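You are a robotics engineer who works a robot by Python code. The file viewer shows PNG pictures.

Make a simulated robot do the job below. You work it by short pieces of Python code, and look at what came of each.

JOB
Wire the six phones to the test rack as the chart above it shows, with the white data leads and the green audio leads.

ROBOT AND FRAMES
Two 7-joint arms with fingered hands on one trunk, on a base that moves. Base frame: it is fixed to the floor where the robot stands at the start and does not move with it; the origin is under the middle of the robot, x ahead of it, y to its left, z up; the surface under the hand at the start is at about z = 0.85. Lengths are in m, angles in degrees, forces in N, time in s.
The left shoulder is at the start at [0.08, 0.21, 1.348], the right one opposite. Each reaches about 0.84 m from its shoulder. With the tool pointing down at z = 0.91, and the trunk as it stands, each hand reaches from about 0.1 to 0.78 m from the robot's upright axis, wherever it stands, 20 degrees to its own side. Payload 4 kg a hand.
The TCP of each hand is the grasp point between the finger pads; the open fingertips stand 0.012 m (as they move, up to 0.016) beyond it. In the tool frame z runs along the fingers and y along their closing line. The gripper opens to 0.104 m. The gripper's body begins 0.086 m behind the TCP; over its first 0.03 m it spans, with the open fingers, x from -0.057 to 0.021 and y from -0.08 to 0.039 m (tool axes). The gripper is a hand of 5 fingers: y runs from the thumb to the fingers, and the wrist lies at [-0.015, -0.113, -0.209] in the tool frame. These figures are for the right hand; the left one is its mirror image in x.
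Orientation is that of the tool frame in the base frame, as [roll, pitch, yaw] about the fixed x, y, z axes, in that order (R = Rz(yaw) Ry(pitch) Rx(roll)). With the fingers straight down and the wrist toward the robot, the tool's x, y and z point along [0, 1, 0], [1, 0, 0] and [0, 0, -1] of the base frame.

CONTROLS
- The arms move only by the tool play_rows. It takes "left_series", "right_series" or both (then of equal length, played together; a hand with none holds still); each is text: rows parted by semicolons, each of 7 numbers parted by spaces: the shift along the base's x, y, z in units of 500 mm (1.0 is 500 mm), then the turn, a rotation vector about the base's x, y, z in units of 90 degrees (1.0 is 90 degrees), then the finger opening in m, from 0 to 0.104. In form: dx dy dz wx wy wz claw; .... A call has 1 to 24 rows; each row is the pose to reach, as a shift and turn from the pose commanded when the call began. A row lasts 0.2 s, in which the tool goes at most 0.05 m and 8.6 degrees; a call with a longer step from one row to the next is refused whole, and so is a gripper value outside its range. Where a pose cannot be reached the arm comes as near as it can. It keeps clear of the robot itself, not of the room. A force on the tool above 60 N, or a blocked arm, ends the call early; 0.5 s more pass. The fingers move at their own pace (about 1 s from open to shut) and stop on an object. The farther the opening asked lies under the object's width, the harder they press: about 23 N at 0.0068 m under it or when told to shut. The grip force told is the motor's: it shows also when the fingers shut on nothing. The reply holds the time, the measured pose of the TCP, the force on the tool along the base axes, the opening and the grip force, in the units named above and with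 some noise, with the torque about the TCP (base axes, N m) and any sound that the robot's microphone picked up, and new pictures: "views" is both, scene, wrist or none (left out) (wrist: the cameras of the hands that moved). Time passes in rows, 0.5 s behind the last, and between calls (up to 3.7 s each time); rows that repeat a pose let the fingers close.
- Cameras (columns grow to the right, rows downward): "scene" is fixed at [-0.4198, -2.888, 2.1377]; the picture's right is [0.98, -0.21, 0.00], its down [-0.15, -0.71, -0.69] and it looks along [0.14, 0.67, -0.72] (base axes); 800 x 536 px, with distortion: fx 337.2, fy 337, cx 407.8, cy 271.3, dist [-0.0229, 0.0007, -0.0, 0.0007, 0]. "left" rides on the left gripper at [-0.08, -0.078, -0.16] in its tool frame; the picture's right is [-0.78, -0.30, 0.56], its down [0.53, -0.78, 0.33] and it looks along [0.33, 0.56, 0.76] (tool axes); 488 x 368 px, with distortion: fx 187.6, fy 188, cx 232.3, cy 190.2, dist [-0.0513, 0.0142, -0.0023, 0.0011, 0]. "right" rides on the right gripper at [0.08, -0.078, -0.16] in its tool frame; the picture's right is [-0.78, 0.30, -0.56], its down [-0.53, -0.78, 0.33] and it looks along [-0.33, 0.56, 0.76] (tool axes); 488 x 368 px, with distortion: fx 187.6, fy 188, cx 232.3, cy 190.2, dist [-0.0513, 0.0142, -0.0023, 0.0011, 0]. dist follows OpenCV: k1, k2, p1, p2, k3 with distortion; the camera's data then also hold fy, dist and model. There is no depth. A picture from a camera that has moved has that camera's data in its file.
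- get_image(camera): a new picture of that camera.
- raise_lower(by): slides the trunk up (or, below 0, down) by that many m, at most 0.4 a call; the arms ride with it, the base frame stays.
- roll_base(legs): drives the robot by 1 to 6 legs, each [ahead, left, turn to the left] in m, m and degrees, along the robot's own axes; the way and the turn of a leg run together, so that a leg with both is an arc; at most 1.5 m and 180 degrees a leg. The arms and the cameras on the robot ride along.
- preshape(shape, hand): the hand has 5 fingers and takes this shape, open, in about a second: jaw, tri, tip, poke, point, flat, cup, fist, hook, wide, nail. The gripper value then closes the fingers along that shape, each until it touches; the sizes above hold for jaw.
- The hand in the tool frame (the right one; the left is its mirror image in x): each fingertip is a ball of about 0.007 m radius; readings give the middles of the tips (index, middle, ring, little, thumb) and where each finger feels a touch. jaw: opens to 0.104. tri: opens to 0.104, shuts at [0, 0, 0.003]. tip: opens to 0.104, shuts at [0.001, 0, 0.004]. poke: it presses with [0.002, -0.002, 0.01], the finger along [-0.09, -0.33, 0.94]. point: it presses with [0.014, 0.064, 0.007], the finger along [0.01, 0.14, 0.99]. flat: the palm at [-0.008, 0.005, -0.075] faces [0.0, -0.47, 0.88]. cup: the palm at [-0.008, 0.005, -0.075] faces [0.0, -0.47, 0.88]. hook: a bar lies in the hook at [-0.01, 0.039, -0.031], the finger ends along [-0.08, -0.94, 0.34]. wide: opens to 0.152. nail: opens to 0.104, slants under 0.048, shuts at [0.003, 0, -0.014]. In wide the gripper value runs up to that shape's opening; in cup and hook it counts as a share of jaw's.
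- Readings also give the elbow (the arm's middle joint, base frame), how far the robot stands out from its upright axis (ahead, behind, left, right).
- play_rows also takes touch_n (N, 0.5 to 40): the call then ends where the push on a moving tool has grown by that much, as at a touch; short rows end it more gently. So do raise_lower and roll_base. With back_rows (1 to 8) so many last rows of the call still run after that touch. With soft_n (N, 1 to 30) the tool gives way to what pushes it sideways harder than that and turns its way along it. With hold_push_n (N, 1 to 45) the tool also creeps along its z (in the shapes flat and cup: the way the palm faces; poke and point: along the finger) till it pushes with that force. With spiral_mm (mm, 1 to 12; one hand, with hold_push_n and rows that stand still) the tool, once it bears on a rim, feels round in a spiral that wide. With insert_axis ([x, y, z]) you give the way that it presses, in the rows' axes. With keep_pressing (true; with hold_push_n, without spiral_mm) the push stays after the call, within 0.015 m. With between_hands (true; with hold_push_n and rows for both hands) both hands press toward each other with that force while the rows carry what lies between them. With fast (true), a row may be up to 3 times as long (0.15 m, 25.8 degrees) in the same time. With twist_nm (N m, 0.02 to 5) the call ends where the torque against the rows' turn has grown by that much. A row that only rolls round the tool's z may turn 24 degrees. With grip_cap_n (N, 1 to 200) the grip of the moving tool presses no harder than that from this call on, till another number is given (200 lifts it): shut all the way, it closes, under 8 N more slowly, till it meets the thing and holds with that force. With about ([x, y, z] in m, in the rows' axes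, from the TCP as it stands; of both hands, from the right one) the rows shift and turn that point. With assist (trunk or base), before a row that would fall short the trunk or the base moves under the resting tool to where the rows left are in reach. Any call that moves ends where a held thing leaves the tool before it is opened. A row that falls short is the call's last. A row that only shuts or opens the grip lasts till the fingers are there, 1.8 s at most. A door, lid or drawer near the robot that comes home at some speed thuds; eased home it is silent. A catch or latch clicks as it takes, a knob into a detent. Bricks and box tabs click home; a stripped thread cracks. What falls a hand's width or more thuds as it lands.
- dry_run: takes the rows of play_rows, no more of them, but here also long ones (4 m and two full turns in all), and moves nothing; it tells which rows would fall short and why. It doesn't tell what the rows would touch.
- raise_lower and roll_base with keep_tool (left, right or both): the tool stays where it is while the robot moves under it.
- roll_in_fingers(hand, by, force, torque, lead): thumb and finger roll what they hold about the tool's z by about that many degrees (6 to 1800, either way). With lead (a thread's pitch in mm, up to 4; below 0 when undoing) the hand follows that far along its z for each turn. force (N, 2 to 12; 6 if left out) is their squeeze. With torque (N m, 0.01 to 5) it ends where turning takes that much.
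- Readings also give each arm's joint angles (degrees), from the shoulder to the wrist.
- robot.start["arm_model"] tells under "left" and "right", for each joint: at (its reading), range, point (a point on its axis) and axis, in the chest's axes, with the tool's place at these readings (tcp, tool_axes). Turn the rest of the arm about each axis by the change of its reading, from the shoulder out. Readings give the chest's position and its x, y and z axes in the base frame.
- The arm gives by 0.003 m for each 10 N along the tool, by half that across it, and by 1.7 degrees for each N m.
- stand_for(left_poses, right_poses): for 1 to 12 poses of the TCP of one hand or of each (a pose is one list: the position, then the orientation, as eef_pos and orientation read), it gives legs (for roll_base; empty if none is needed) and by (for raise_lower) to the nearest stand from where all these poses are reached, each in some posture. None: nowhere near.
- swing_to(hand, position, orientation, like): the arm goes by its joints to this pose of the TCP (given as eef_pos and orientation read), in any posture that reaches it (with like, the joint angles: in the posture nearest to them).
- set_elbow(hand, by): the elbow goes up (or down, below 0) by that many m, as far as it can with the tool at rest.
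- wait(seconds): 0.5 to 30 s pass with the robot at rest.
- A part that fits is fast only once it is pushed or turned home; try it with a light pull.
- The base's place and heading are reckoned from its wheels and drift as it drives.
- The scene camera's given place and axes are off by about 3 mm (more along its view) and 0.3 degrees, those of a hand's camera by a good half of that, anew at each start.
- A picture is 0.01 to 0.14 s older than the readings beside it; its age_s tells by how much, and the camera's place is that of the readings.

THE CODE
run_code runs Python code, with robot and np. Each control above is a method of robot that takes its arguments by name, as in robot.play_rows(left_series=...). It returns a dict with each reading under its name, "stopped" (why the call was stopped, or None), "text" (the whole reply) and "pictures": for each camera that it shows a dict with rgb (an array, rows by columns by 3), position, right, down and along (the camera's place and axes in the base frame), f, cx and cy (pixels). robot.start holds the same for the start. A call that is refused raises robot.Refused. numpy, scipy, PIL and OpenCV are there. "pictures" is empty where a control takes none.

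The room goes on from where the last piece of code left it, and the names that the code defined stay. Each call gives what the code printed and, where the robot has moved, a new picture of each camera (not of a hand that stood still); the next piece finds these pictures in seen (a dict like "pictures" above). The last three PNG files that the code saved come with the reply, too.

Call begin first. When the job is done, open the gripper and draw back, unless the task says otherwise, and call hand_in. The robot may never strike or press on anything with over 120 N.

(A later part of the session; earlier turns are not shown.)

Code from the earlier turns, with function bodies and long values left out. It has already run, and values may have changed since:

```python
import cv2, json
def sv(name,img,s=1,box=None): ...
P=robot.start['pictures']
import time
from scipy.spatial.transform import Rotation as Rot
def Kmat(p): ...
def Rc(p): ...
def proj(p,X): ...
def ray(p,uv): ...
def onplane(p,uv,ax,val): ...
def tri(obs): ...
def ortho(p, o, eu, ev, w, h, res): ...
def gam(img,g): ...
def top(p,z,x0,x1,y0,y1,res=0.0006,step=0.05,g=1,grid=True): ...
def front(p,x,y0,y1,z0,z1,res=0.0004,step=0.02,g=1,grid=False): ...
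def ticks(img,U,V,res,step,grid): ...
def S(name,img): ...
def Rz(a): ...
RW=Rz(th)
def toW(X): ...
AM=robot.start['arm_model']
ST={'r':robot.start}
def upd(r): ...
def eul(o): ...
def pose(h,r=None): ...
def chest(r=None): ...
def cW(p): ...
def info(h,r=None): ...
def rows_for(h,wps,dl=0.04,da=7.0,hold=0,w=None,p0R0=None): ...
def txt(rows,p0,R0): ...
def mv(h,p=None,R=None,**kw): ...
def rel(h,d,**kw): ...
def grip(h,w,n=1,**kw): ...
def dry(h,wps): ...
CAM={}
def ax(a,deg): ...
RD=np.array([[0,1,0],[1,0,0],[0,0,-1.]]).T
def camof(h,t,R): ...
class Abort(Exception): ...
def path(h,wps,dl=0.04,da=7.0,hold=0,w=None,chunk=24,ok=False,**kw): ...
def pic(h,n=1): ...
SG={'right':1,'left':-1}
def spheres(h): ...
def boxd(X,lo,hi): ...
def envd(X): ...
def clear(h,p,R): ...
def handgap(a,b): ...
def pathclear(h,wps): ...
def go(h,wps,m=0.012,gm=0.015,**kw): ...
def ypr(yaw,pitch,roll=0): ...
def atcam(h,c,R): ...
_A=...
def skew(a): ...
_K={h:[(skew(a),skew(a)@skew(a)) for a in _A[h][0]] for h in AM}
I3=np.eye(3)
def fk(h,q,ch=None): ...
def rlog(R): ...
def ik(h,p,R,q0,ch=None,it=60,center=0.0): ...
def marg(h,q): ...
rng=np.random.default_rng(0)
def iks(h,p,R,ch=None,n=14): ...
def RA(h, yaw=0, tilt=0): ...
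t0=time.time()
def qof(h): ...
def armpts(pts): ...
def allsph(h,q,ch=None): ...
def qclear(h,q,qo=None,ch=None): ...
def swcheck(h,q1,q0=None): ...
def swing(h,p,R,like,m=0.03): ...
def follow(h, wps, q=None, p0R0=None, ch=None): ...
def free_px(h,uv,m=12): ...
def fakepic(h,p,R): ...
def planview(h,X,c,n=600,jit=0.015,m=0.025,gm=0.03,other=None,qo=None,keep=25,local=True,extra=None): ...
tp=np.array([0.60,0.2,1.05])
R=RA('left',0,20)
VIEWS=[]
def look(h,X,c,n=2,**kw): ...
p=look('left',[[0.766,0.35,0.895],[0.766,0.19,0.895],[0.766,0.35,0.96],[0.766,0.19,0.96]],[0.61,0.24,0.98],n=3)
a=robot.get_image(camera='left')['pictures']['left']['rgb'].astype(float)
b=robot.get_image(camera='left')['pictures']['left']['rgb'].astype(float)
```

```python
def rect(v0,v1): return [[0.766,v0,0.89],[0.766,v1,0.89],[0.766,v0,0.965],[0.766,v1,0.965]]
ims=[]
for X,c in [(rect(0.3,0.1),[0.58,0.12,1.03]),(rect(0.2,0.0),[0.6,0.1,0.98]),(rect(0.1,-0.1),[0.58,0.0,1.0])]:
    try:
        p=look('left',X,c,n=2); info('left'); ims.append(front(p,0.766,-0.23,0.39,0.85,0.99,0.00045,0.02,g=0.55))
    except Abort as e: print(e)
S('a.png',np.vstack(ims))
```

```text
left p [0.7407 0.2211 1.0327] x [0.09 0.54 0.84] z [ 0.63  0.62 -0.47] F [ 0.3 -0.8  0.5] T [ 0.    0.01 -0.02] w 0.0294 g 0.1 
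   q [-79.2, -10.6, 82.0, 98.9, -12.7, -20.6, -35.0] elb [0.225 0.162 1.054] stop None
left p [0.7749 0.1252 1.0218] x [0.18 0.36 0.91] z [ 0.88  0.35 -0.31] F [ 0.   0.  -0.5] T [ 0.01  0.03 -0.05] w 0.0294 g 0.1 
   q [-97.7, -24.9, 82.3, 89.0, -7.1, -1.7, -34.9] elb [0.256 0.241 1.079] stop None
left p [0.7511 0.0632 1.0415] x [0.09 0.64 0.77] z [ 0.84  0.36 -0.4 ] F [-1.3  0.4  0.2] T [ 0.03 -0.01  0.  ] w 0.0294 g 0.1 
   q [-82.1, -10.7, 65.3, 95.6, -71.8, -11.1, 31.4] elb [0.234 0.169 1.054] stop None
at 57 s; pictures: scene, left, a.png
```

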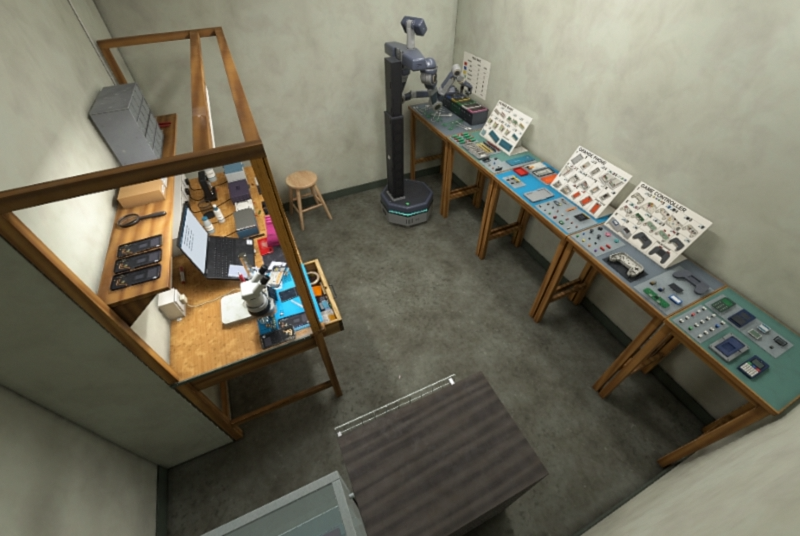

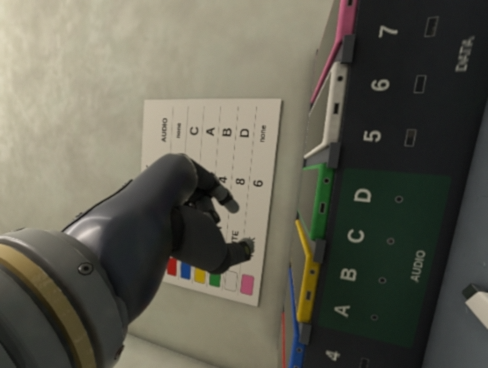

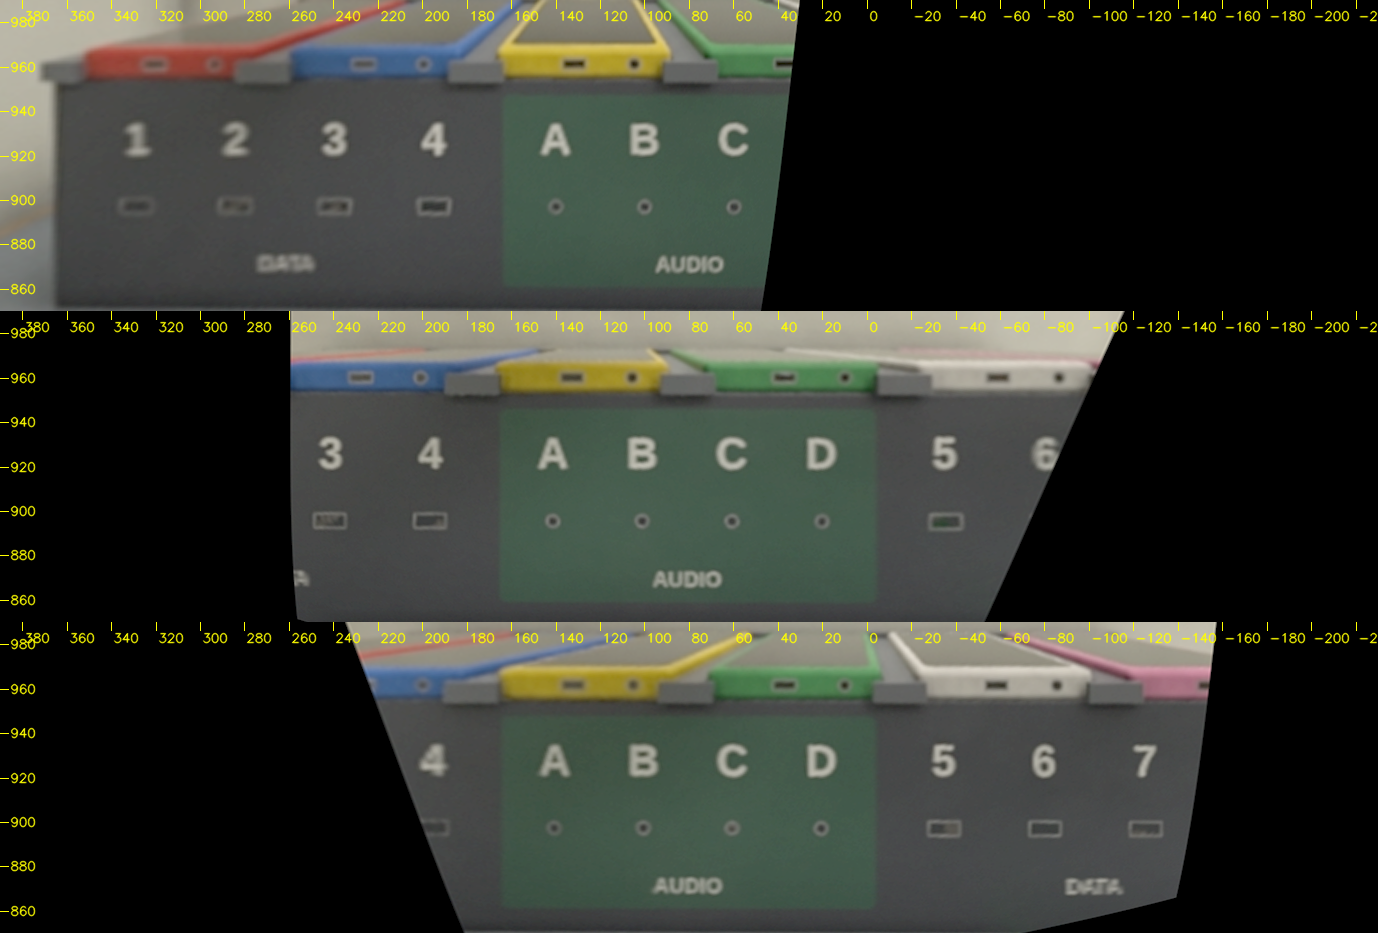

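```python
def trect(u0,u1,v0,v1): return [[u,v,0.855] for u in (u0,u1) for v in (v0,v1)]
p=look('left',trect(0.5,0.76,-0.02,0.25),[0.58,0.10,1.14],n=2,keep=40); info('left'); T1=p
S('a.png',top(p,0.857,0.44,0.78,-0.2,0.42,0.00045,0.02,grid=False))
p=look('left',trect(0.46,0.74,0.15,0.42),[0.58,0.25,1.16],n=2,keep=40); info('left'); T2=p
S('b.png',top(p,0.857,0.44,0.78,-0.1,0.48,0.00045,0.02,grid=False))
```

```text
Traceback (most recent call last):
  File "code15", line 3, in <module>
    p=look('left',trect(0.5,0.76,-0.02,0.25),[0.58,0.10,1.14],n=2,keep=40); info('left'); T1=p
  File "code13", line 15, in look
    raise Abort(f'no view {len(res)}')
Abort: no view 0
at 57 s; pictures: none, as the robot has not moved
```

```python
_look=look
def look(h,X,c,k=2,**kw):
    kw.setdefault('n',2500); kw.setdefault('keep',40)
    res=planview(h,X,c,**kw)
    for s,p,R,q in res[:6]:
        cl,g=pathclear(h,[(p,R)])
        wps=[(p,R)]
        if cl[0]<0.015 or g<0.02:
            p0,R0=pose(h); up=np.array([-0.03,0,0.05]); wps=[(p0+up,None),(p+up,R),(p,R)]
            cl,g=pathclear(h,wps)
            if cl[0]<0.015 or g<0.02: continue
        if 'every row is in reach' not in dry(h,wps): continue
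        path(h,wps,chunk=6,hold=1); pp=pic(h,k); VIEWS.append(pp); return pp
    raise Abort(f'no view {len(res)}')
p=look('left',trect(0.52,0.74,0.0,0.2),[0.58,0.10,1.14]); info('left'); T1=p
S('a.png',top(p,0.857,0.44,0.78,-0.2,0.42,0.00045,0.02,grid=False))
p=look('left',trect(0.48,0.74,0.2,0.4),[0.58,0.23,1.16]); info('left'); T2=p
S('b.png',top(p,0.857,0.44,0.78,-0.1,0.48,0.00045,0.02,grid=False))
```

```text
left p [0.5832 0.2039 0.9763] x [-0.57  0.82 -0.01] z [-0.11 -0.09 -0.99] F [-0.1  0.1  0.2] T [ 0.03 -0.03 -0.03] w 0.0294 g 0.0 
   q [-56.2, 11.2, 77.4, 113.6, -16.1, -87.0, 8.4] elb [0.268 0.054 1.055] stop None
left p [0.5516 0.3499 1.0077] x [-0.46  0.87  0.18] z [-0.29  0.04 -0.96] F [-0.1 -0.5 -0.1] T [0.01 0.01 0.02] w 0.0294 g 0.2 
   q [-10.5, 30.4, 61.9, 105.1, -25.2, -91.8, -34.6] elb [0.398 0.064 1.083] stop None
at 63 s; pictures: scene, left, a.png, b.png
```

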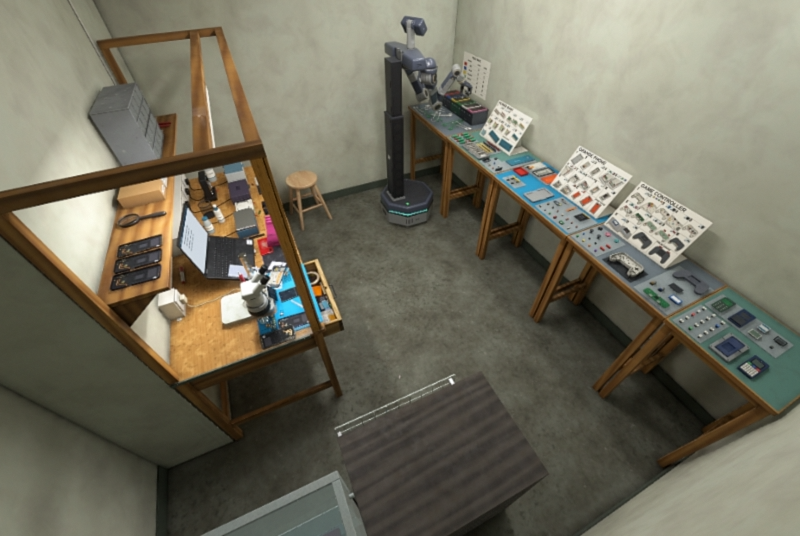

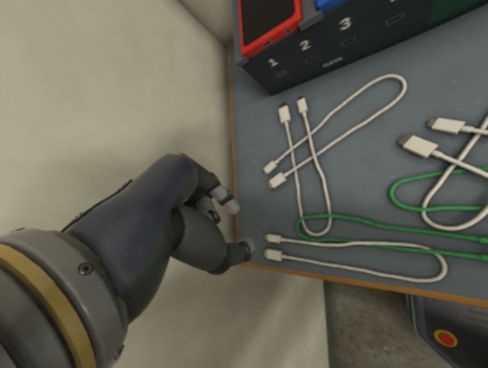

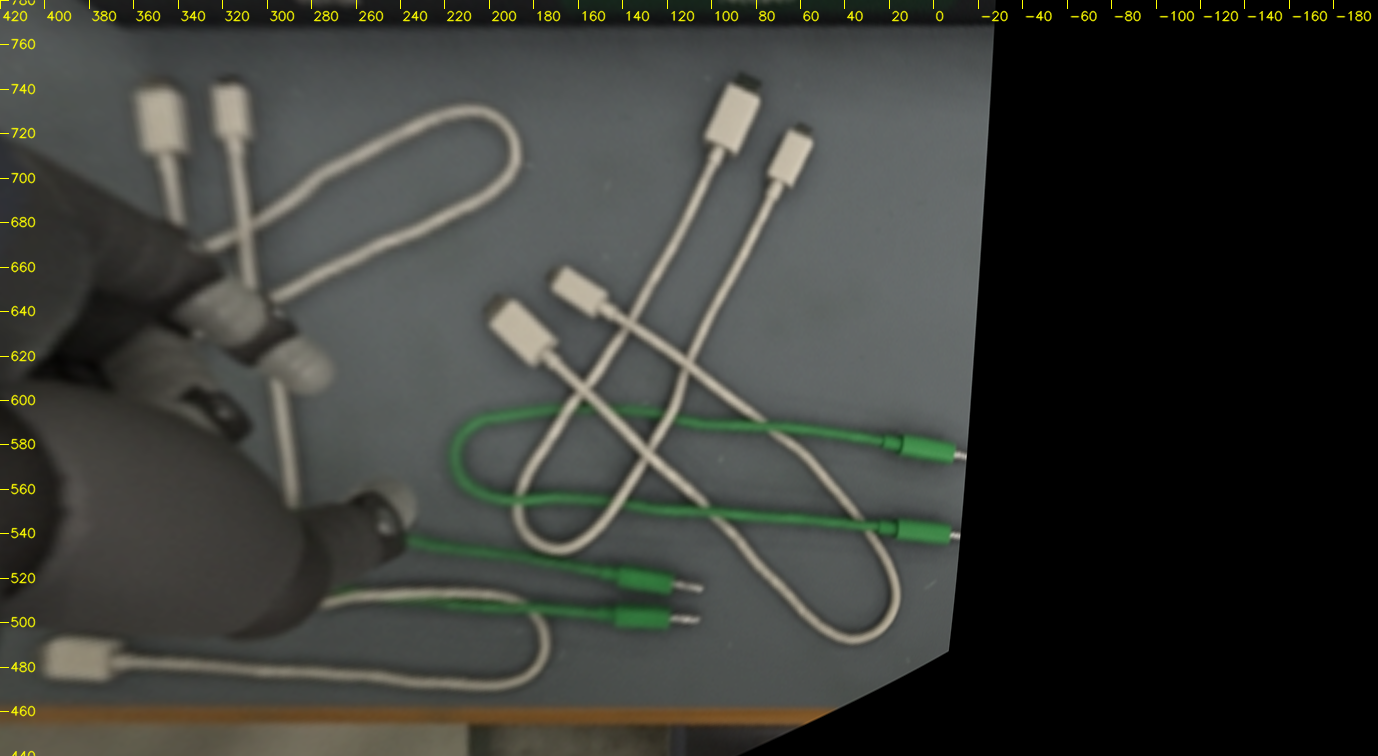

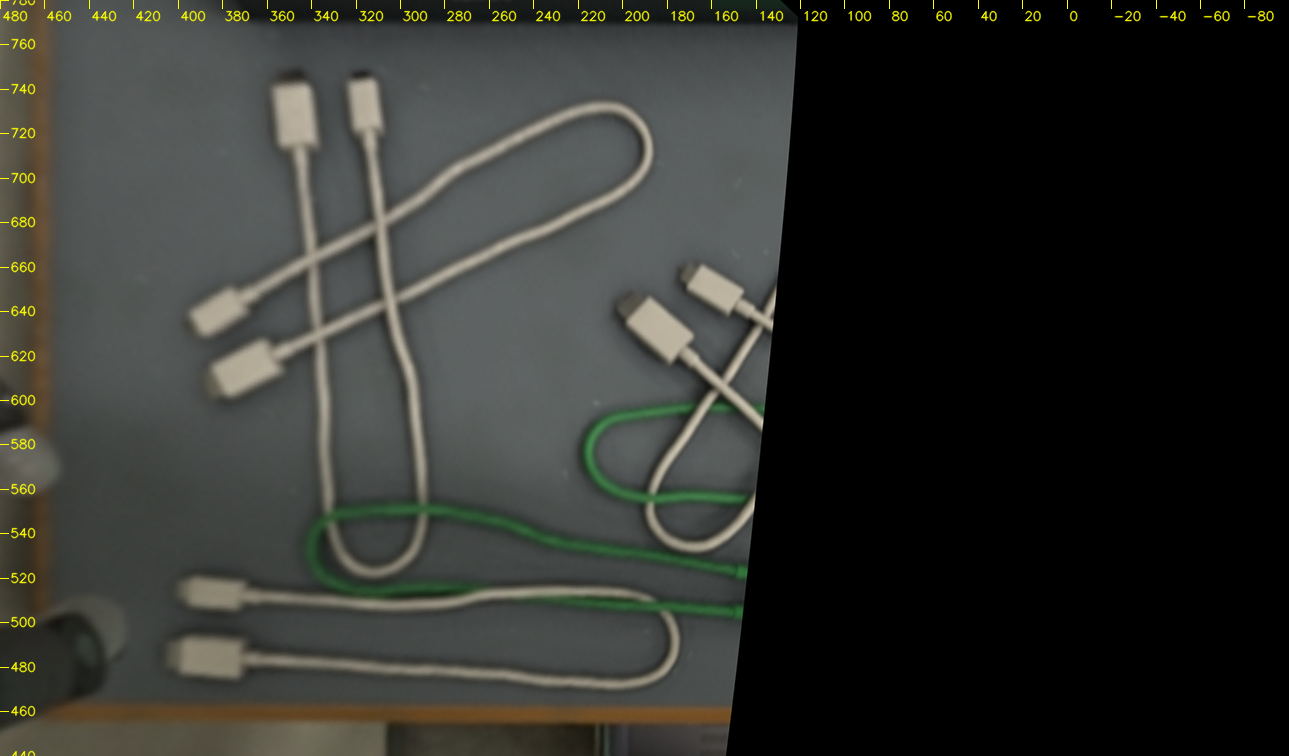

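```python
go('left',[([0.60,0.30,1.12],ypr(0,20))],chunk=4); info('left')
ims=[]
for X,c in [(rect(0.0,-0.19),[0.60,-0.12,1.02]),(rect(0.1,-0.1),[0.6,-0.02,0.98]),(rect(0.2,-0.1),[0.58,-0.12,1.04]),(rect(0.2,0.0),[0.58,0.05,1.06])]:
    try:
        p=look('right',X,c); info('right'); ims.append(front(p,0.766,-0.23,0.39,0.85,0.99,0.00045,0.02,g=0.7))
    except Abort as e: print(e)
S('a.png',np.vstack(ims))
p=look('right',trect(0.53,0.76,-0.28,-0.05),[0.60,-0.13,1.18]); info('right'); T3=p
S('b.png',top(p,0.857,0.44,0.78,-0.33,0.2,0.00045,0.02,grid=False))
```

```text
left p [0.5995 0.3018 1.1185] x [0. 1. 0.] z [ 0.34  0.   -0.94] F [-1.2 -0.8 -0.6] T [-0.01  0.03 -0.02] w 0.0294 g 0.1 
   q [-5.1, 35.2, 71.4, 118.5, 19.7, -105.5, -60.2] elb [0.42  0.075 1.101] stop None
right p [ 0.77   -0.2037  1.012 ] x [-0.19  0.78 -0.59] z [ 0.68 -0.34 -0.66] F [-0.  -0.1 -0.2] T [-0.   -0.01  0.02] w 0.0301 g 0.1 
   q [-51.1, 9.1, 35.2, 89.9, -34.6, -24.6, -7.9] elb [ 0.262 -0.279  1.048] stop None
right p [ 0.8034 -0.0531  1.0133] x [-0.27  0.6  -0.75] z [ 0.85 -0.22 -0.48] F [-0.  -0.5  0.9] T [ 0.01 -0.    0.  ] w 0.0301 g 0.0 
   q [-61.0, 24.3, 42.6, 68.9, -65.3, -5.7, 0.3] elb [ 0.295 -0.211  1.066] stop None
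right p [ 0.76   -0.1053  1.0188] x [-0.52  0.5  -0.7 ] z [ 0.74 -0.15 -0.66] F [-0.3 -0.4 -0.2] T [ 0.01 -0.03 -0.05] w 0.0301 g 0.1 
   q [-21.5, 12.9, -2.7, 89.5, 2.6, -32.6, -50.0] elb [ 0.295 -0.295  1.048] stop None
right p [0.7605 0.0511 1.0227] x [-0.55  0.55 -0.62] z [ 0.68 -0.13 -0.72] F [ 0.3 -0.1  0. ] T [ 0.    0.01 -0.01] w 0.0301 g 0.2 
   q [-41.7, 30.6, -1.5, 69.0, -26.7, -36.8, -13.2] elb [ 0.356 -0.221  1.078] stop None
right p [ 0.7183 -0.191   1.0197] x [-0.91  0.36 -0.22] z [ 0.02 -0.49 -0.87] F [ 0.3  0.  -0.1] T [ 0.01 -0.01  0.02] w 0.0301 g 0.1 
   q [-18.4, 41.2, 1.7, 74.4, -1.0, -99.2, -53.3] elb [ 0.426 -0.254  1.109] stop None
at 75 s; pictures: scene, right, left, a.png, b.png
```

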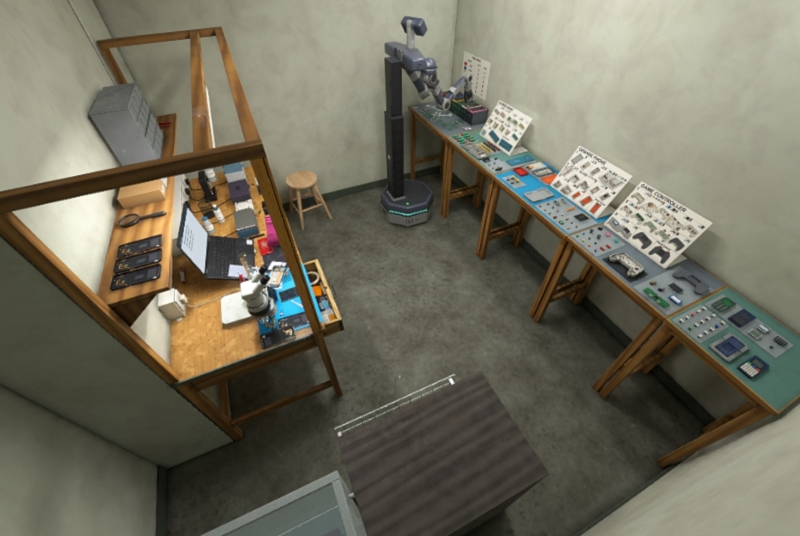

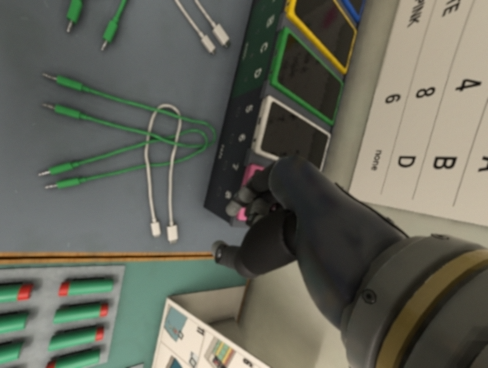

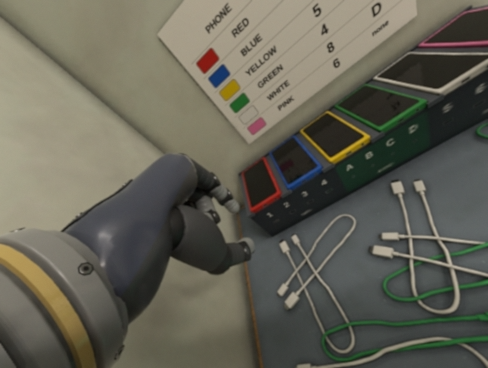

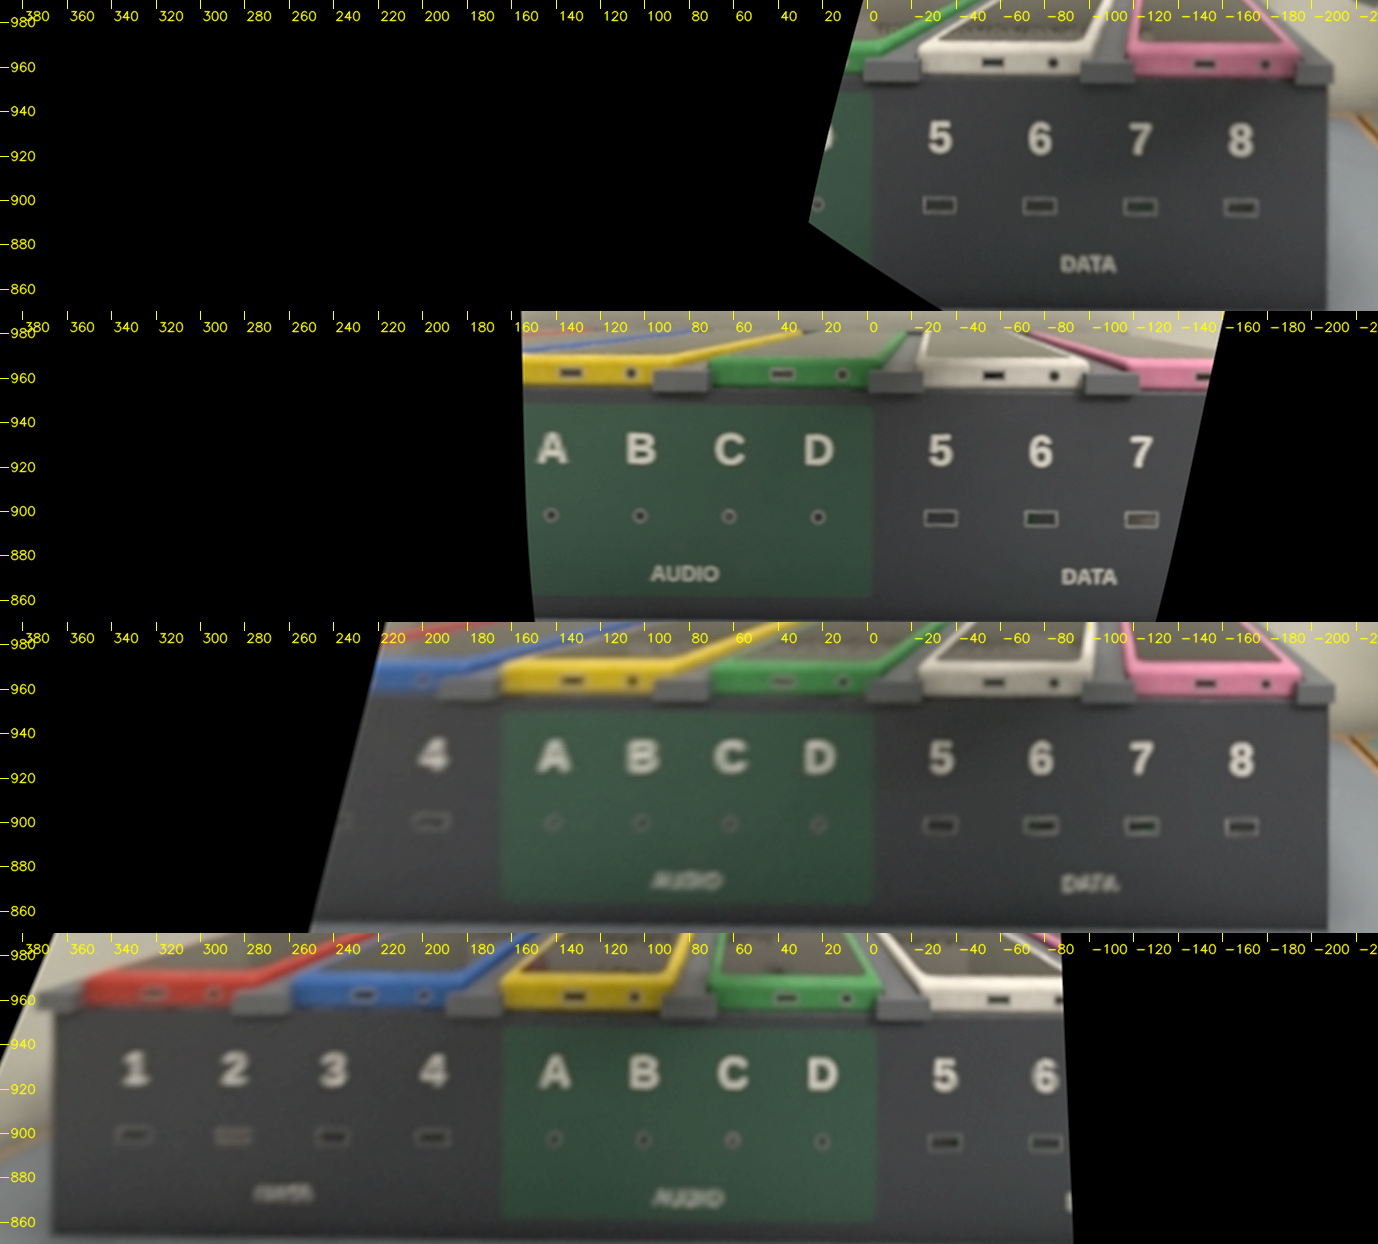

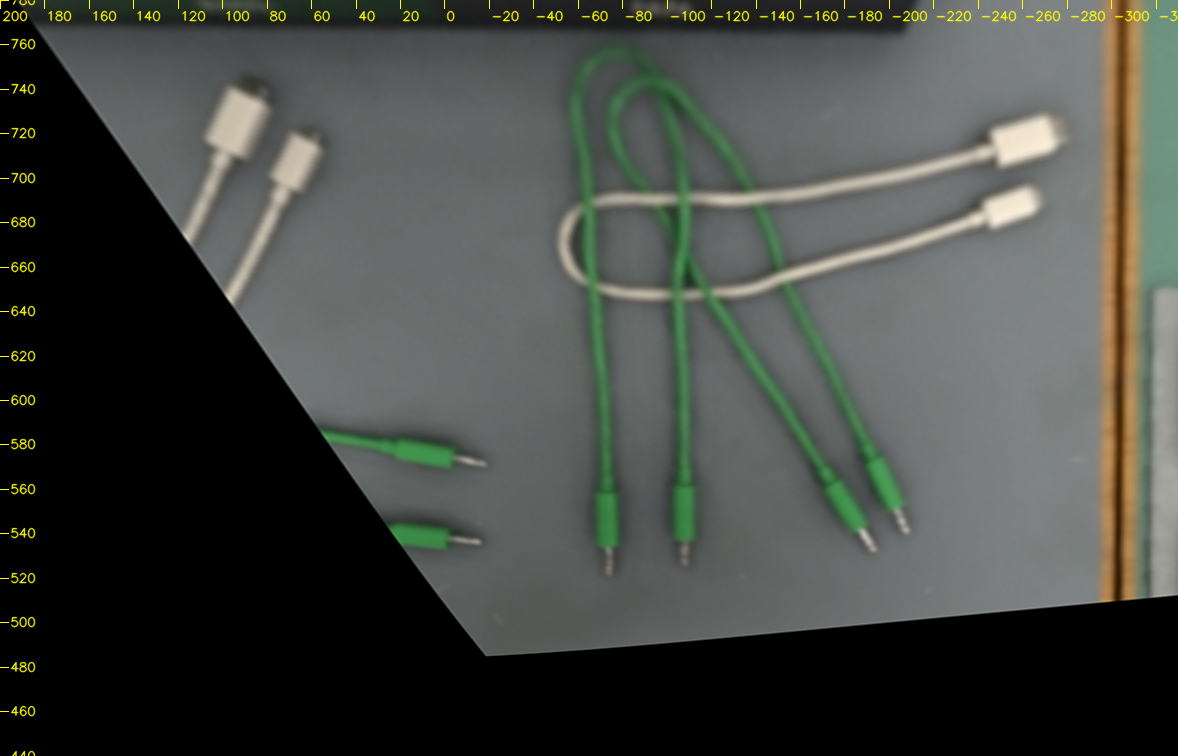

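```python
from scipy.optimize import least_squares
from scipy import ndimage as ndi
SV={'1':0.3295,'2':0.2845,'3':0.2395,'4':0.1945,'A':0.1405,'B':0.1005,'C':0.0605,'D':0.0205,'5':-0.0335,'6':-0.0785,'7':-0.1235,'8':-0.1685}
PH=['red','blue','yellow','green','white','pink']
F0={}
for k,v in SV.items():
    F0['L'+k]=(np.array([0.766,v,0.927]),(0.011,0.011),'t'); F0['S'+k]=(np.array([0.766,v,0.897]),(0.010,0.006) if k.isdigit() else (0.005,0.005),'s')
for i,k in enumerate(PH):
    v=0.321-0.0945*i
    F0['D'+k]=(np.array([0.766,v,0.961]),(0.008,0.004),'s'); F0['A'+k]=(np.array([0.766,v-0.027,0.961]),(0.0045,0.004),'s')
for i in range(6):
    F0['cd%d'%i]=(np.array([0.926,0.026,1.227-0.0355*i]),(0.014,0.014),'t')
    if 0<i<5: F0['ca%d'%i]=(np.array([0.926,-0.068,1.227-0.0355*i]),(0.014,0.014),'t')
    F0['cc%d'%i]=(np.array([0.926,0.155,1.227-0.0355*i]),(0.03,0.012),'t')
RES=0.0002
def patch(p,X,hw,res=RES):
    nu,nv=int(round(hw[0]/res)),int(round(hw[1]/res))
    im=ortho(p,X+np.array([0,nu*res,nv*res]),[0,-1,0],[0,0,-1],(2*nu+1)*res,(2*nv+1)*res,res)
    return np.sqrt(im.astype(np.float32).mean(2))
def peak(m):
    j,i=np.unravel_index(m.argmax(),m.shape)
    if i in (0,m.shape[1]-1) or j in (0,m.shape[0]-1): return None
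    f=lambda a,b,c:0.5*(a-c)/(a-2*b+c)
    return i+f(*m[j,i-1:i+2])-(m.shape[1]-1)/2, j+f(*m[j-1:j+2,i])-(m.shape[0]-1)/2, m[j,i]
def scale(p,X):
    a=proj(p,np.array([X,X+[0,0.001,0],X+[0,0,0.001]])); return np.linalg.svd(a[1:]-a[0])[1].min()
def visible(p,X,hw):
    c=proj(p,np.array([X+[0,a*hw[0],b*hw[1]] for a in (-1,1) for b in (-1,1)]))
    return np.isfinite(c).all() and free_px(p['h'],c,4).all()
def match(p,X,hw,T,sr=0.005):
    I=patch(p,X,(hw[0]+sr,hw[1]+sr)); k=peak(cv2.matchTemplate(I,T,cv2.TM_CCOEFF_NORMED))
    if k is None: return None,0
    return X+np.array([0,-k[0],-k[1]])*RES,k[2]
def symc(p,X,hw):
    for it in range(4):
        T=patch(p,X,hw)[::-1,::-1].copy(); Y,s=match(p,X,hw,T,0.003)
        if Y is None: return None,0
        X=(X+Y)/2
    return X,s
TPL={}
for k,(X,hw,kind) in F0.items():
    c=[(scale(p,X),i) for i,p in enumerate(VIEWS) if visible(p,X,hw)]
    if not c: print('none',k); continue
    p=VIEWS[max(c)[1]]
    if kind=='s':
        Y,s=symc(p,X,hw)
        if Y is None or s<0.6: print('bad',k,s); Y=X
        X=Y
    T=patch(p,X,hw)
    if kind=='s': T=(T+T[::-1,::-1])/2
    TPL[k]=(X,hw,T,kind)
def observe(p,pos=None,sr=0.005,mins=0.55):
    o={}
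    for k,(X,hw,T,kind) in TPL.items():
        if pos is not None:
            if k not in pos: continue
            X=pos[k]
        if not visible(p,X,hw): continue
        sc=scale(p,X)
        if sc<(0.25 if kind=='t' else mins): continue
        Y,s=match(p,X,hw,cv2.GaussianBlur(T,(0,0),max(0.5,2.5/sc-2.0)),sr)
        if Y is not None and s>0.8: o[k]=proj(p,Y)
    return o
OBS=[observe(p) for p in VIEWS]; print([len(o) for o in OBS])
S('a.png',np.hstack([cv2.normalize(cv2.resize(TPL[k][2],(100,60)),None,0,255,cv2.NORM_MINMAX).astype(np.uint8) for k in TPL if k[0] in 'DA']))
def adj(p,d):
    # d: shift and turn in camera axes
    M=Rc(p); q=dict(p); q['position']=p['position']+M.T@d[:3]; M=cv2.Rodrigues(np.asarray(d[3:],float))[0].T@M
    q['right'],q['down'],q['along']=M; return q
def BA(VIEWS,OBS):
    keys=[k for k in TPL if sum(k in o for o in OBS)>=2]; ix={k:i for i,k in enumerate(keys)}; nv=len(VIEWS)
    def un(x): return x[:12].reshape(2,6),x[12:12+6*nv].reshape(nv,6),x[12+6*nv:].reshape(-1,3)
    sg=np.array([1e-3]*3+[np.radians(0.1)]*3)
    def f(x,full=True):
        c,d,X=un(x); r=[]
        for i,(p,o) in enumerate(zip(VIEWS,OBS)):
            ks=[k for k in o if k in ix]
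            if not ks: continue
            q=adj(p,(c[int(p['h']=='right')]+d[i])*sg)
            r.append((proj(q,X[[ix[k] for k in ks]]*1e-3)-np.array([o[k] for k in ks])).ravel()/0.15)
        if not full: return r
        return np.concatenate(r+[(c/2).ravel(),(d/np.array([0.4]*3+[1.0]*3)).ravel()])
    x0=np.r_[np.zeros(12+6*nv),np.array([TPL[k][0] for k in keys]).ravel()*1e3]
    s=least_squares(f,x0,loss='soft_l1',f_scale=2); c,d,X=un(s.x)
    print('rms px',[round(float(np.sqrt((r**2).mean()))*0.15,2) for r in f(s.x,False)])
    print('cam',c); print(d.round(2))
    return c*sg,{k:X[ix[k]]*1e-3 for k in keys}
CC,FP=BA(VIEWS,OBS)
for k in FP: print(k,(FP[k]*1000).round(1),end='; ')
```

```text
bad SC 0
bad SD 0
[19, 19, 20, 23, 0, 0, 20, 17, 18, 18, 1]
rms px [0.04, 0.05, 0.05, 0.05, 0.03, 0.05, 0.05, 0.05]
cam [[-0.7848  0.6247  1.4383 -2.094  -0.1648  0.6564]
 [ 0.3944 -1.3017  1.123   0.8501 -0.6821 -3.3629]]
[[-0.36  0.06 -0.16 -0.11 -0.05 -0.05]
 [ 0.06 -0.13 -0.36 -0.47  0.26  0.61]
 [-0.12 -0.12  0.37 -0.17 -1.24 -0.14]
 [ 0.4   0.23  0.2   0.28  0.88 -0.23]
 [ 0.   -0.   -0.   -0.   -0.    0.  ]
 [-0.   -0.   -0.    0.   -0.   -0.  ]
 [-0.06  0.08 -0.24  0.71  0.71 -0.55]
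 [ 0.33  0.26 -0.02 -0.2  -0.23 -0.52]
 [-0.49  0.19 -0.06 -0.5  -0.81  0.85]
 [ 0.18 -0.77  0.39  0.23  0.14 -0.4 ]
 [-0.   -0.    0.   -0.    0.   -0.  ]]
L1 [766.4 331.3 928.1]; S1 [766.2 331.  898.4]; L2 [766.5 286.3 928.2]; S2 [766.2 286.4 898.4]; L3 [766.6 241.3 928.2]; S3 [766.1 241.5 898.3]; L4 [766.6 196.4 928.3]; S4 [766.1 196.7 898.4]; LA [766.5 141.1 929.3]; SA [766.1 141.9 898.3]; LB [766.5 101.3 929.2]; SB [766.2 102.1 898.3]; LC [766.5  60.9 927.4]; LD [766.4  21.  927.7]; L5 [766.3 -32.9 928.1]; S5 [765.8 -32.7 898.4]; L6 [766.3 -77.7 928.5]; S6 [765.8 -77.6 898.5]; L7 [ 766.4 -122.6  928.7]; S7 [ 765.9 -122.6  898.4]; L8 [ 765.9 -167.6  928.5]; S8 [ 766.8 -167.9  897.7]; Dred [765.5 322.2 962.5]; Dblue [766.5 228.2 962.3]; Ablue [766.3 201.2 962.3]; Dyellow [766.2 133.5 962.3]; Ayellow [766.3 106.5 962.3]; Dgreen [766.1  38.6 962.3]; Agreen [766.1  11.7 962.3]; Dwhite [766.1 -56.  962.4]; Awhite [766.  -83.1 962.4]; Dpink [ 765.7 -150.9  962.6]; Apink [ 765.4 -177.9  962.7]; ca1 [ 933.9  -63.8 1194.7]; ca2 [ 933.9  -64.1 1158.5]; ca3 [ 934.3  -64.2 1122.3]; ca4 [ 934.1  -64.5 1086.1];
at 75 s; pictures: a.png
```

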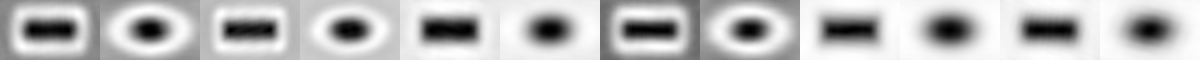

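```python
CAM0=dict(CAM)
_pic=pic
def pic(h,n=1):
    return adj(_pic(h,n),CC[int(h=='right')])
VIEWS0=list(VIEWS); 
# refine camera-in-tool from all the views
for h in ('left','right'):
    ts=[];Rs=[]
    for p in VIEWS0:
        if p['h']!=h: continue
        q=adj(p,CC[int(h=='right')]); t,R=p['tcp']; ts.append(R.T@(q['position']-t)); Rs.append(Rc(q)@R)
    print(h,np.mean(ts,0),np.std(ts,0)*1000,np.degrees(np.std([rlog(r@Rs[0].T) for r in Rs],0)))
    CAM[h]=(np.mean(ts,0),Rot.from_matrix(np.array(Rs)).mean().as_matrix())
def uface(v): return 0.76615+0.0008*(v-0.08)
SOCK={k:np.array([uface(v),v,0.8984]) for k,v in {'1':.3312,'2':.2863,'3':.2414,'4':.1966,'A':.1419,'B':.1020,'C':.0621,'D':.0221,'5':-.0327,'6':-.0776,'7':-.1226,'8':-.1676}.items()}
for k,v in zip(PH,[.3229,.2282,.1335,.0386,-.0561,-.1509]):
    SOCK['D'+k]=np.array([uface(v),v,0.9623]); SOCK['A'+k]=np.array([uface(v),v-0.027,0.9623])
for s in ['tip','tri']:
    r=upd(robot.preshape(shape=s,hand='left'))
    for w in (0.03,0.024,0.019,0.015,0.011,0.007,0.011,0.016,0.02):
        r=grip('left',w,3); f=np.array(r['left_fingertips']); print(s,w,f[0],f[1],f[4],r['left_grip_width'],r['left_grasp_force'])
print(r['text'])
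```

```text
left [-0.0777 -0.0768 -0.1589] [0.6298 0.5296 0.6297] [0.0538 0.0856 0.0928]
right [ 0.0799 -0.0755 -0.1596] [0.4811 0.5226 1.1831] [0.0366 0.0567 0.0737]
tip 0.03 [0.0002 0.022  0.0039] [ 0.0091 -0.0044 -0.0472] [-0.0004 -0.0231  0.0023] 0.0325 0.1
tip 0.024 [0.0001 0.0187 0.0044] [ 0.0091 -0.0044 -0.0472] [-0.0001 -0.0198  0.0031] 0.0258 0.0
tip 0.019 [0.0007 0.0162 0.0032] [ 0.0091 -0.0044 -0.0472] [-0.0006 -0.018   0.003 ] 0.0187 0.0
tip 0.015 [-0.0003  0.0147  0.0034] [ 0.0093 -0.004  -0.0479] [-0.0003 -0.0136  0.003 ] 0.0148 0.1
tip 0.011 [-0.0014  0.0104  0.0029] [ 0.0093 -0.0036 -0.047 ] [ 0.0005 -0.0131  0.0021] 0.0127 0.1
tip 0.007 [-0.0007  0.0112  0.0042] [ 0.0093 -0.0036 -0.047 ] [-0.0003 -0.0123  0.0031] 0.0064 0.1
tip 0.011 [-0.0011  0.012   0.0041] [ 0.0093 -0.0036 -0.047 ] [ 0.0002 -0.0141  0.0026] 0.0099 0.1
tip 0.016 [-0.001   0.0149  0.004 ] [ 0.0093 -0.0036 -0.047 ] [-0.0004 -0.0163  0.0032] 0.015 0.2
tip 0.02 [-0.0002  0.0172  0.004 ] [ 0.0093 -0.0036 -0.047 ] [-0.0005 -0.0185  0.0031] 0.0185 0.0
tri 0.03 [-0.0094  0.0224  0.0037] [0.0087 0.0219 0.0038] [ 0.0002 -0.0216  0.0025] 0.0297 0.0
tri 0.024 [-0.0087  0.0191  0.0037] [0.0079 0.0191 0.0028] [-0.0003 -0.0195  0.0036] 0.0229 0.0
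tri 0.019 [-0.0096  0.0158  0.0038] [0.0082 0.0158 0.0033] [ 0.0004 -0.0171  0.0021] 0.0198 0.1
tri 0.015 [-0.0088  0.014   0.0042] [0.0087 0.0144 0.0037] [ 0.0004 -0.0153  0.0028] 0.0136 0.1
tri 0.011 [-0.0082  0.0119  0.0034] [0.0085 0.0131 0.0041] [-0.0002 -0.0121  0.0022] 0.0117 0.0
tri 0.007 [-0.0082  0.0095  0.0044] [0.0081 0.0093 0.0038] [-0.0003 -0.0112  0.0032] 0.0051 0.0
tri 0.011 [-0.0093  0.0123  0.0042] [0.0096 0.012  0.0036] [ 0.0003 -0.0124  0.0025] 0.0093 0.0
tri 0.016 [-0.0093  0.0154  0.0036] [0.0088 0.0156 0.0036] [-0.0002 -0.0164  0.0026] 0.015 0.0
tri 0.02 [-0.0091  0.0163  0.0046] [0.0089 0.0174 0.0035] [ 0.0007 -0.0174  0.0025] 0.0186 0.1
clock: 98.3
left_eef_pos: [0.5207, 0.4224, 1.118]
left_orientation: [160.0, -0.1, 102.2]
left_contact_force: [-0.4, -0.6, -0.4]
left_mean force: [-0.06, 0.14, -0.3]
left_torque: [0.0, -0.02, -0.04]
left_grip_width: 0.0186
left_grasp_force: 0.1
left_shape: tri
left_fingertips: [[-0.0091, 0.0163, 0.0046], [0.0089, 0.0174, 0.0035], [0.0252, -0.007, -0.0552], [0.0374, -0.008, -0.0623], [0.0007, -0.0174, 0.0025]]
left_joint angles: [-5.1, 35.2, 71.3, 118.6, 19.7, -105.7, -60.0]
left_elbow: [0.3957, 0.1642, 1.0966]
right_eef_pos: [0.7425, -0.0324, 1.0196]
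right_orientation: [-153.0, 13.0, 170.7]
right_contact_force: [0.7, 0.0, 0.3]
right_mean force: [-0.04, 0.08, 0.15]
right_torque: [-0.02, 0.02, 0.02]
right_grip_width: 0.0301
right_grasp_force: 0.0
right_shape: tip
right_fingertips: [[0.0002, 0.0224, 0.0032], [-0.0089, -0.0042, -0.0467], [-0.0248, -0.0068, -0.055], [-0.0356, -0.0076, -0.062], [-0.0006, -0.0227, 0.0035]]
right_joint angles: [-18.5, 41.1, 1.7, 74.5, -1.1, -99.2, -53.2]
right_elbow: [0.4704, -0.1564, 1.1086]
left joints allow a turn about the tool's z of: [190.0, -260.0]
trunk travel left (down, up): [-0.723, 0.117]
robot x, y, heading: [0.1906, -0.0606, 11.6]
stands out: [0.609, 0.27, 0.468, 0.291]
chest position: [0.1941, -0.0594, 1.3483]
chest axes: [[0.9787, 0.2053, -0.0025], [-0.2053, 0.9787, -0.0007], [0.0023, 0.0012, 1.0]]
stops so far: 1
at 98 s; pictures: scene, left
```

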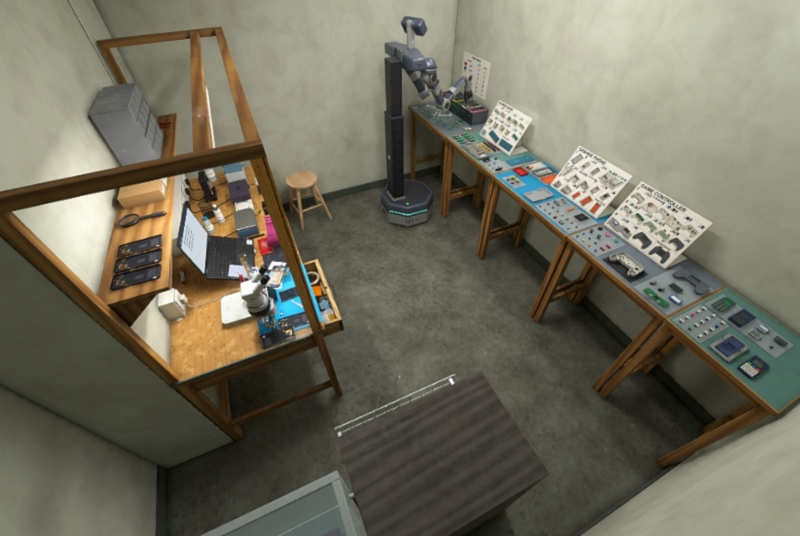

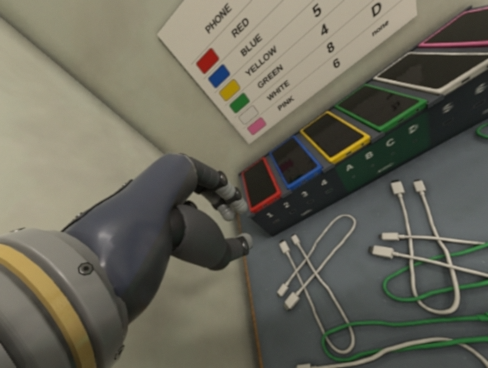

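```python
go('right',[([0.66,-0.22,1.12],None),([0.62,-0.26,1.14],ypr(10,25))],chunk=6); info('right')
upd(robot.preshape(shape='tip',hand='left')); grip('left',0.03)
r=upd(robot.raise_lower(by=-0.08)); info('left')
go('left',[([0.61,0.25,0.98],RA('left',-20,15)),([0.605,0.25,0.885],RA('left',-20,15))],chunk=4); info('left')
r=rel('left',[0,0,-0.03],dl=0.0015,touch_n=1.5,ok=True); print(r['text']); info('left')
p,R=pose('left'); f=np.array(r['left_fingertips']); print(p+f[[0,4]]@R.T)
r=grip('left',0.03,4); info('left'); print(r['left_mean force'])
rel('left',[0,0,0.06])
```

```text
right p [ 0.6208 -0.2579  1.1399] x [-0.17  0.98  0.  ] z [ 0.42  0.08 -0.91] F [ 0.1  0.6 -0.4] T [ 0.01  0.01 -0.05] w 0.0301 g 0.0 
   q [-80.1, 39.5, 94.3, 135.1, 0.3, -79.1, -45.9] elb [ 0.266 -0.116  1.118] stop None
left p [0.5986 0.3019 1.0405] x [0. 1. 0.] z [ 0.34  0.   -0.94] F [ 0.3 -0.7 -0.8] T [ 0.   -0.03  0.02] w 0.0298 g 0.1 
   q [-5.1, 35.2, 71.2, 118.5, 19.6, -105.5, -60.0] elb [0.418 0.073 1.02 ] stop None
left p [0.6062 0.2492 0.8833] x [-0.91  0.33 -0.26] z [ 0.24 -0.09 -0.97] F [0.5 0.1 1. ] T [ 0.01  0.01 -0.03] w 0.0298 g 0.1 
   q [-76.7, 14.4, 101.0, 109.8, -29.8, -69.7, 47.3] elb [0.254 0.028 0.981] stop None
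STOPPED stopped in row 16 (left hand): the force on the tool changed by as much as was asked; the commanded pose now lies on the row's line, as far along as the tool got
clock: 116.7
left_eef_pos: [0.5384, 0.3718, 0.8634]
left_orientation: [-179.8, 15.0, 172.3]
left_contact_force: [-0.2, -0.5, -0.2]
left_torque: [0.0, -0.01, 0.0]
left_grip_width: 0.0301
left_grasp_force: 0.2
left_shape: tip
left_fingertips: [[-0.0002, 0.0218, 0.0039], [0.0083, -0.0032, -0.047], [0.0252, -0.007, -0.0552], [0.0353, -0.0085, -0.0614], [-0.0006, -0.0227, 0.0031]]
left_joint angles: [-80.3, 16.5, 106.6, 106.9, -30.8, -64.8, 47.1]
left_elbow: [0.2403, 0.0728, 0.9827]
right_eef_pos: [0.66, -0.1199, 1.0598]
right_orientation: [155.0, -0.1, 112.5]
right_contact_force: [-1.0, 0.1, 0.1]
right_torque: [0.03, -0.02, 0.01]
right_grip_width: 0.0301
right_grasp_force: 0.1
right_shape: tip
right_fingertips: [[0.0002, 0.0224, 0.0032], [-0.0089, -0.0042, -0.0467], [-0.0248, -0.0068, -0.055], [-0.0356, -0.0076, -0.062], [-0.0006, -0.0227, 0.0035]]
right_joint angles: [-80.3, 39.2, 94.6, 135.1, 0.5, -78.9, -45.8]
right_elbow: [0.2864, -0.062, 1.0368]
left joints allow a turn about the tool's z of: [180.0, -20.0]
trunk travel left (down, up): [-0.643, 0.197]
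robot x, y, heading: [0.1906, -0.0606, 11.6]
stands out: [0.48, 0.27, 0.408, 0.292]
chest position: [0.1935, -0.0596, 1.2681]
chest axes: [[0.9787, 0.2053, -0.0016], [-0.2053, 0.9787, -0.0005], [0.0015, 0.0008, 1.0]]
stops so far: 1
stopped in row 16 (left hand): the force on the tool changed by as much as was asked; the commanded pose now lies on the row's line, as far along as the tool got
left p [0.6057 0.2475 0.8634] x [-0.91  0.33 -0.26] z [ 0.24 -0.09 -0.97] F [-0.3 -0.4 -0.2] T [-0.   -0.01  0.  ] w 0.0301 g 0.2 
   q [-80.3, 16.5, 106.6, 106.9, -30.8, -64.8, 47.1] elb [0.25  0.02  0.983] stop stopped in row 16 (left hand): the force on the tool changed by as much as was asked; the commanded pose now lies on the row's line, as far along as the tool got
[[0.6143 0.2676 0.8596]
 [0.5992 0.2257 0.8606]]
left p [0.6057 0.2474 0.8637] x [-0.91  0.33 -0.26] z [ 0.24 -0.09 -0.97] F [ 0.1 -0.6  0.8] T [ 0.01 -0.01 -0.01] w 0.0301 g 0.2 
   q [-80.3, 16.5, 106.6, 107.0, -30.8, -64.7, 47.1] elb [0.25  0.02  0.983] stop None
[-0.16, 0.01, -0.05]
at 118 s; pictures: scene, right, left
```

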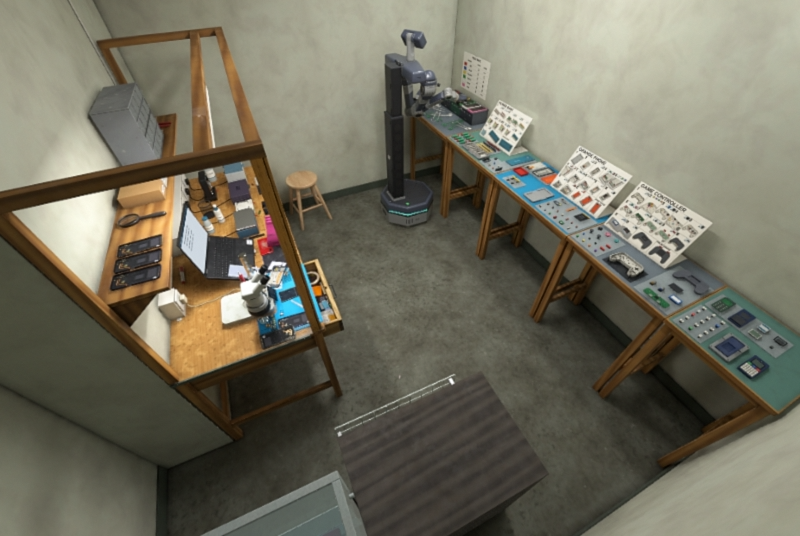

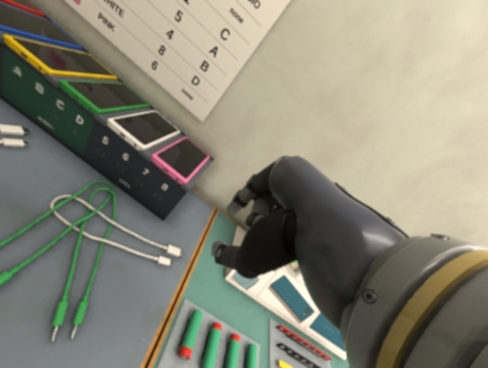

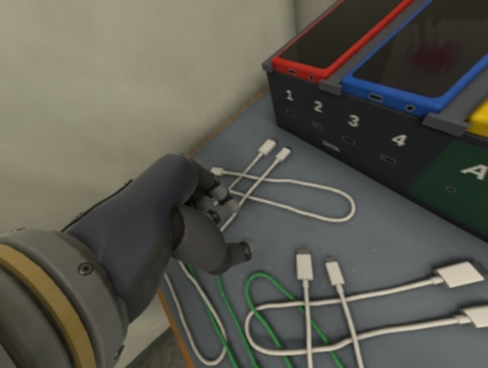

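```python
ZT=0.8534
def zoom(p,X,half=0.03,n=500,up=(0,0,1),g=0.8):
    # virtual pinhole view centred on X, upright
    X=np.asarray(X,float); d=X-p['position']; D=np.linalg.norm(d); d/=D
    e=np.cross(d,up); e/=np.linalg.norm(e); f=np.cross(d,e)
    res=2*half/n
    img=gam(ortho(p,X-e*half-f*half,e,f,2*half,2*half,res),g).copy()
    z=dict(position=p['position'],right=e,down=f,along=d,f=D/res,fy=D/res,cx=n/2,cy=n/2,dist=np.zeros(5),rgb=img,h=p.get('h'))
    return z
pa=pic('left',3)
pb=look('left',[[0.74,0.085,0.857],[0.69,0.06,0.857],[0.70,0.11,0.857]],[0.70,0.09,1.03],k=3,m=0.02); info('left')
go('left',[([0.62,0.28,0.98],RA('left',-40,15))],chunk=4)
pc=look('right',[[0.74,0.085,0.857],[0.69,0.06,0.857],[0.70,0.11,0.857]],[0.64,-0.07,0.95],k=3,m=0.02); info('right')
S('a.png',np.hstack([zoom(p,[0.72,0.08,0.857],0.035,500)['rgb'] for p in (pa,pb,pc)]))
S('b.png',np.hstack([zoom(pa,[0.645,0.18,0.857],0.035,500)['rgb'],zoom(pb,[0.645,0.18,0.857],0.035,500)['rgb'],zoom(pb,[0.56,0.0,0.857],0.035,500)['rgb']]))
```

```text
left p [0.6534 0.1876 0.8922] x [-0.66  0.71  0.24] z [-0.36 -0.02 -0.93] F [-1.2  0.6  0. ] T [-0.01  0.    0.02] w 0.0301 g 0.0 
   q [-35.4, 38.1, 57.9, 85.9, -51.6, -89.1, 12.4] elb [ 0.388 -0.01   1.024] stop None
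right p [0.7179 0.1003 0.9024] x [-0.75 -0.28 -0.6 ] z [ 0.4   0.53 -0.75] F [-0.2  0.6 -0.7] T [0.   0.   0.04] w 0.0301 g 0.1 
   q [-42.1, 50.7, 48.3, 39.7, 30.3, -74.7, -134.9] elb [ 0.41  -0.15   1.069] stop None
at 127 s; pictures: scene, right, left, a.png, b.png
```

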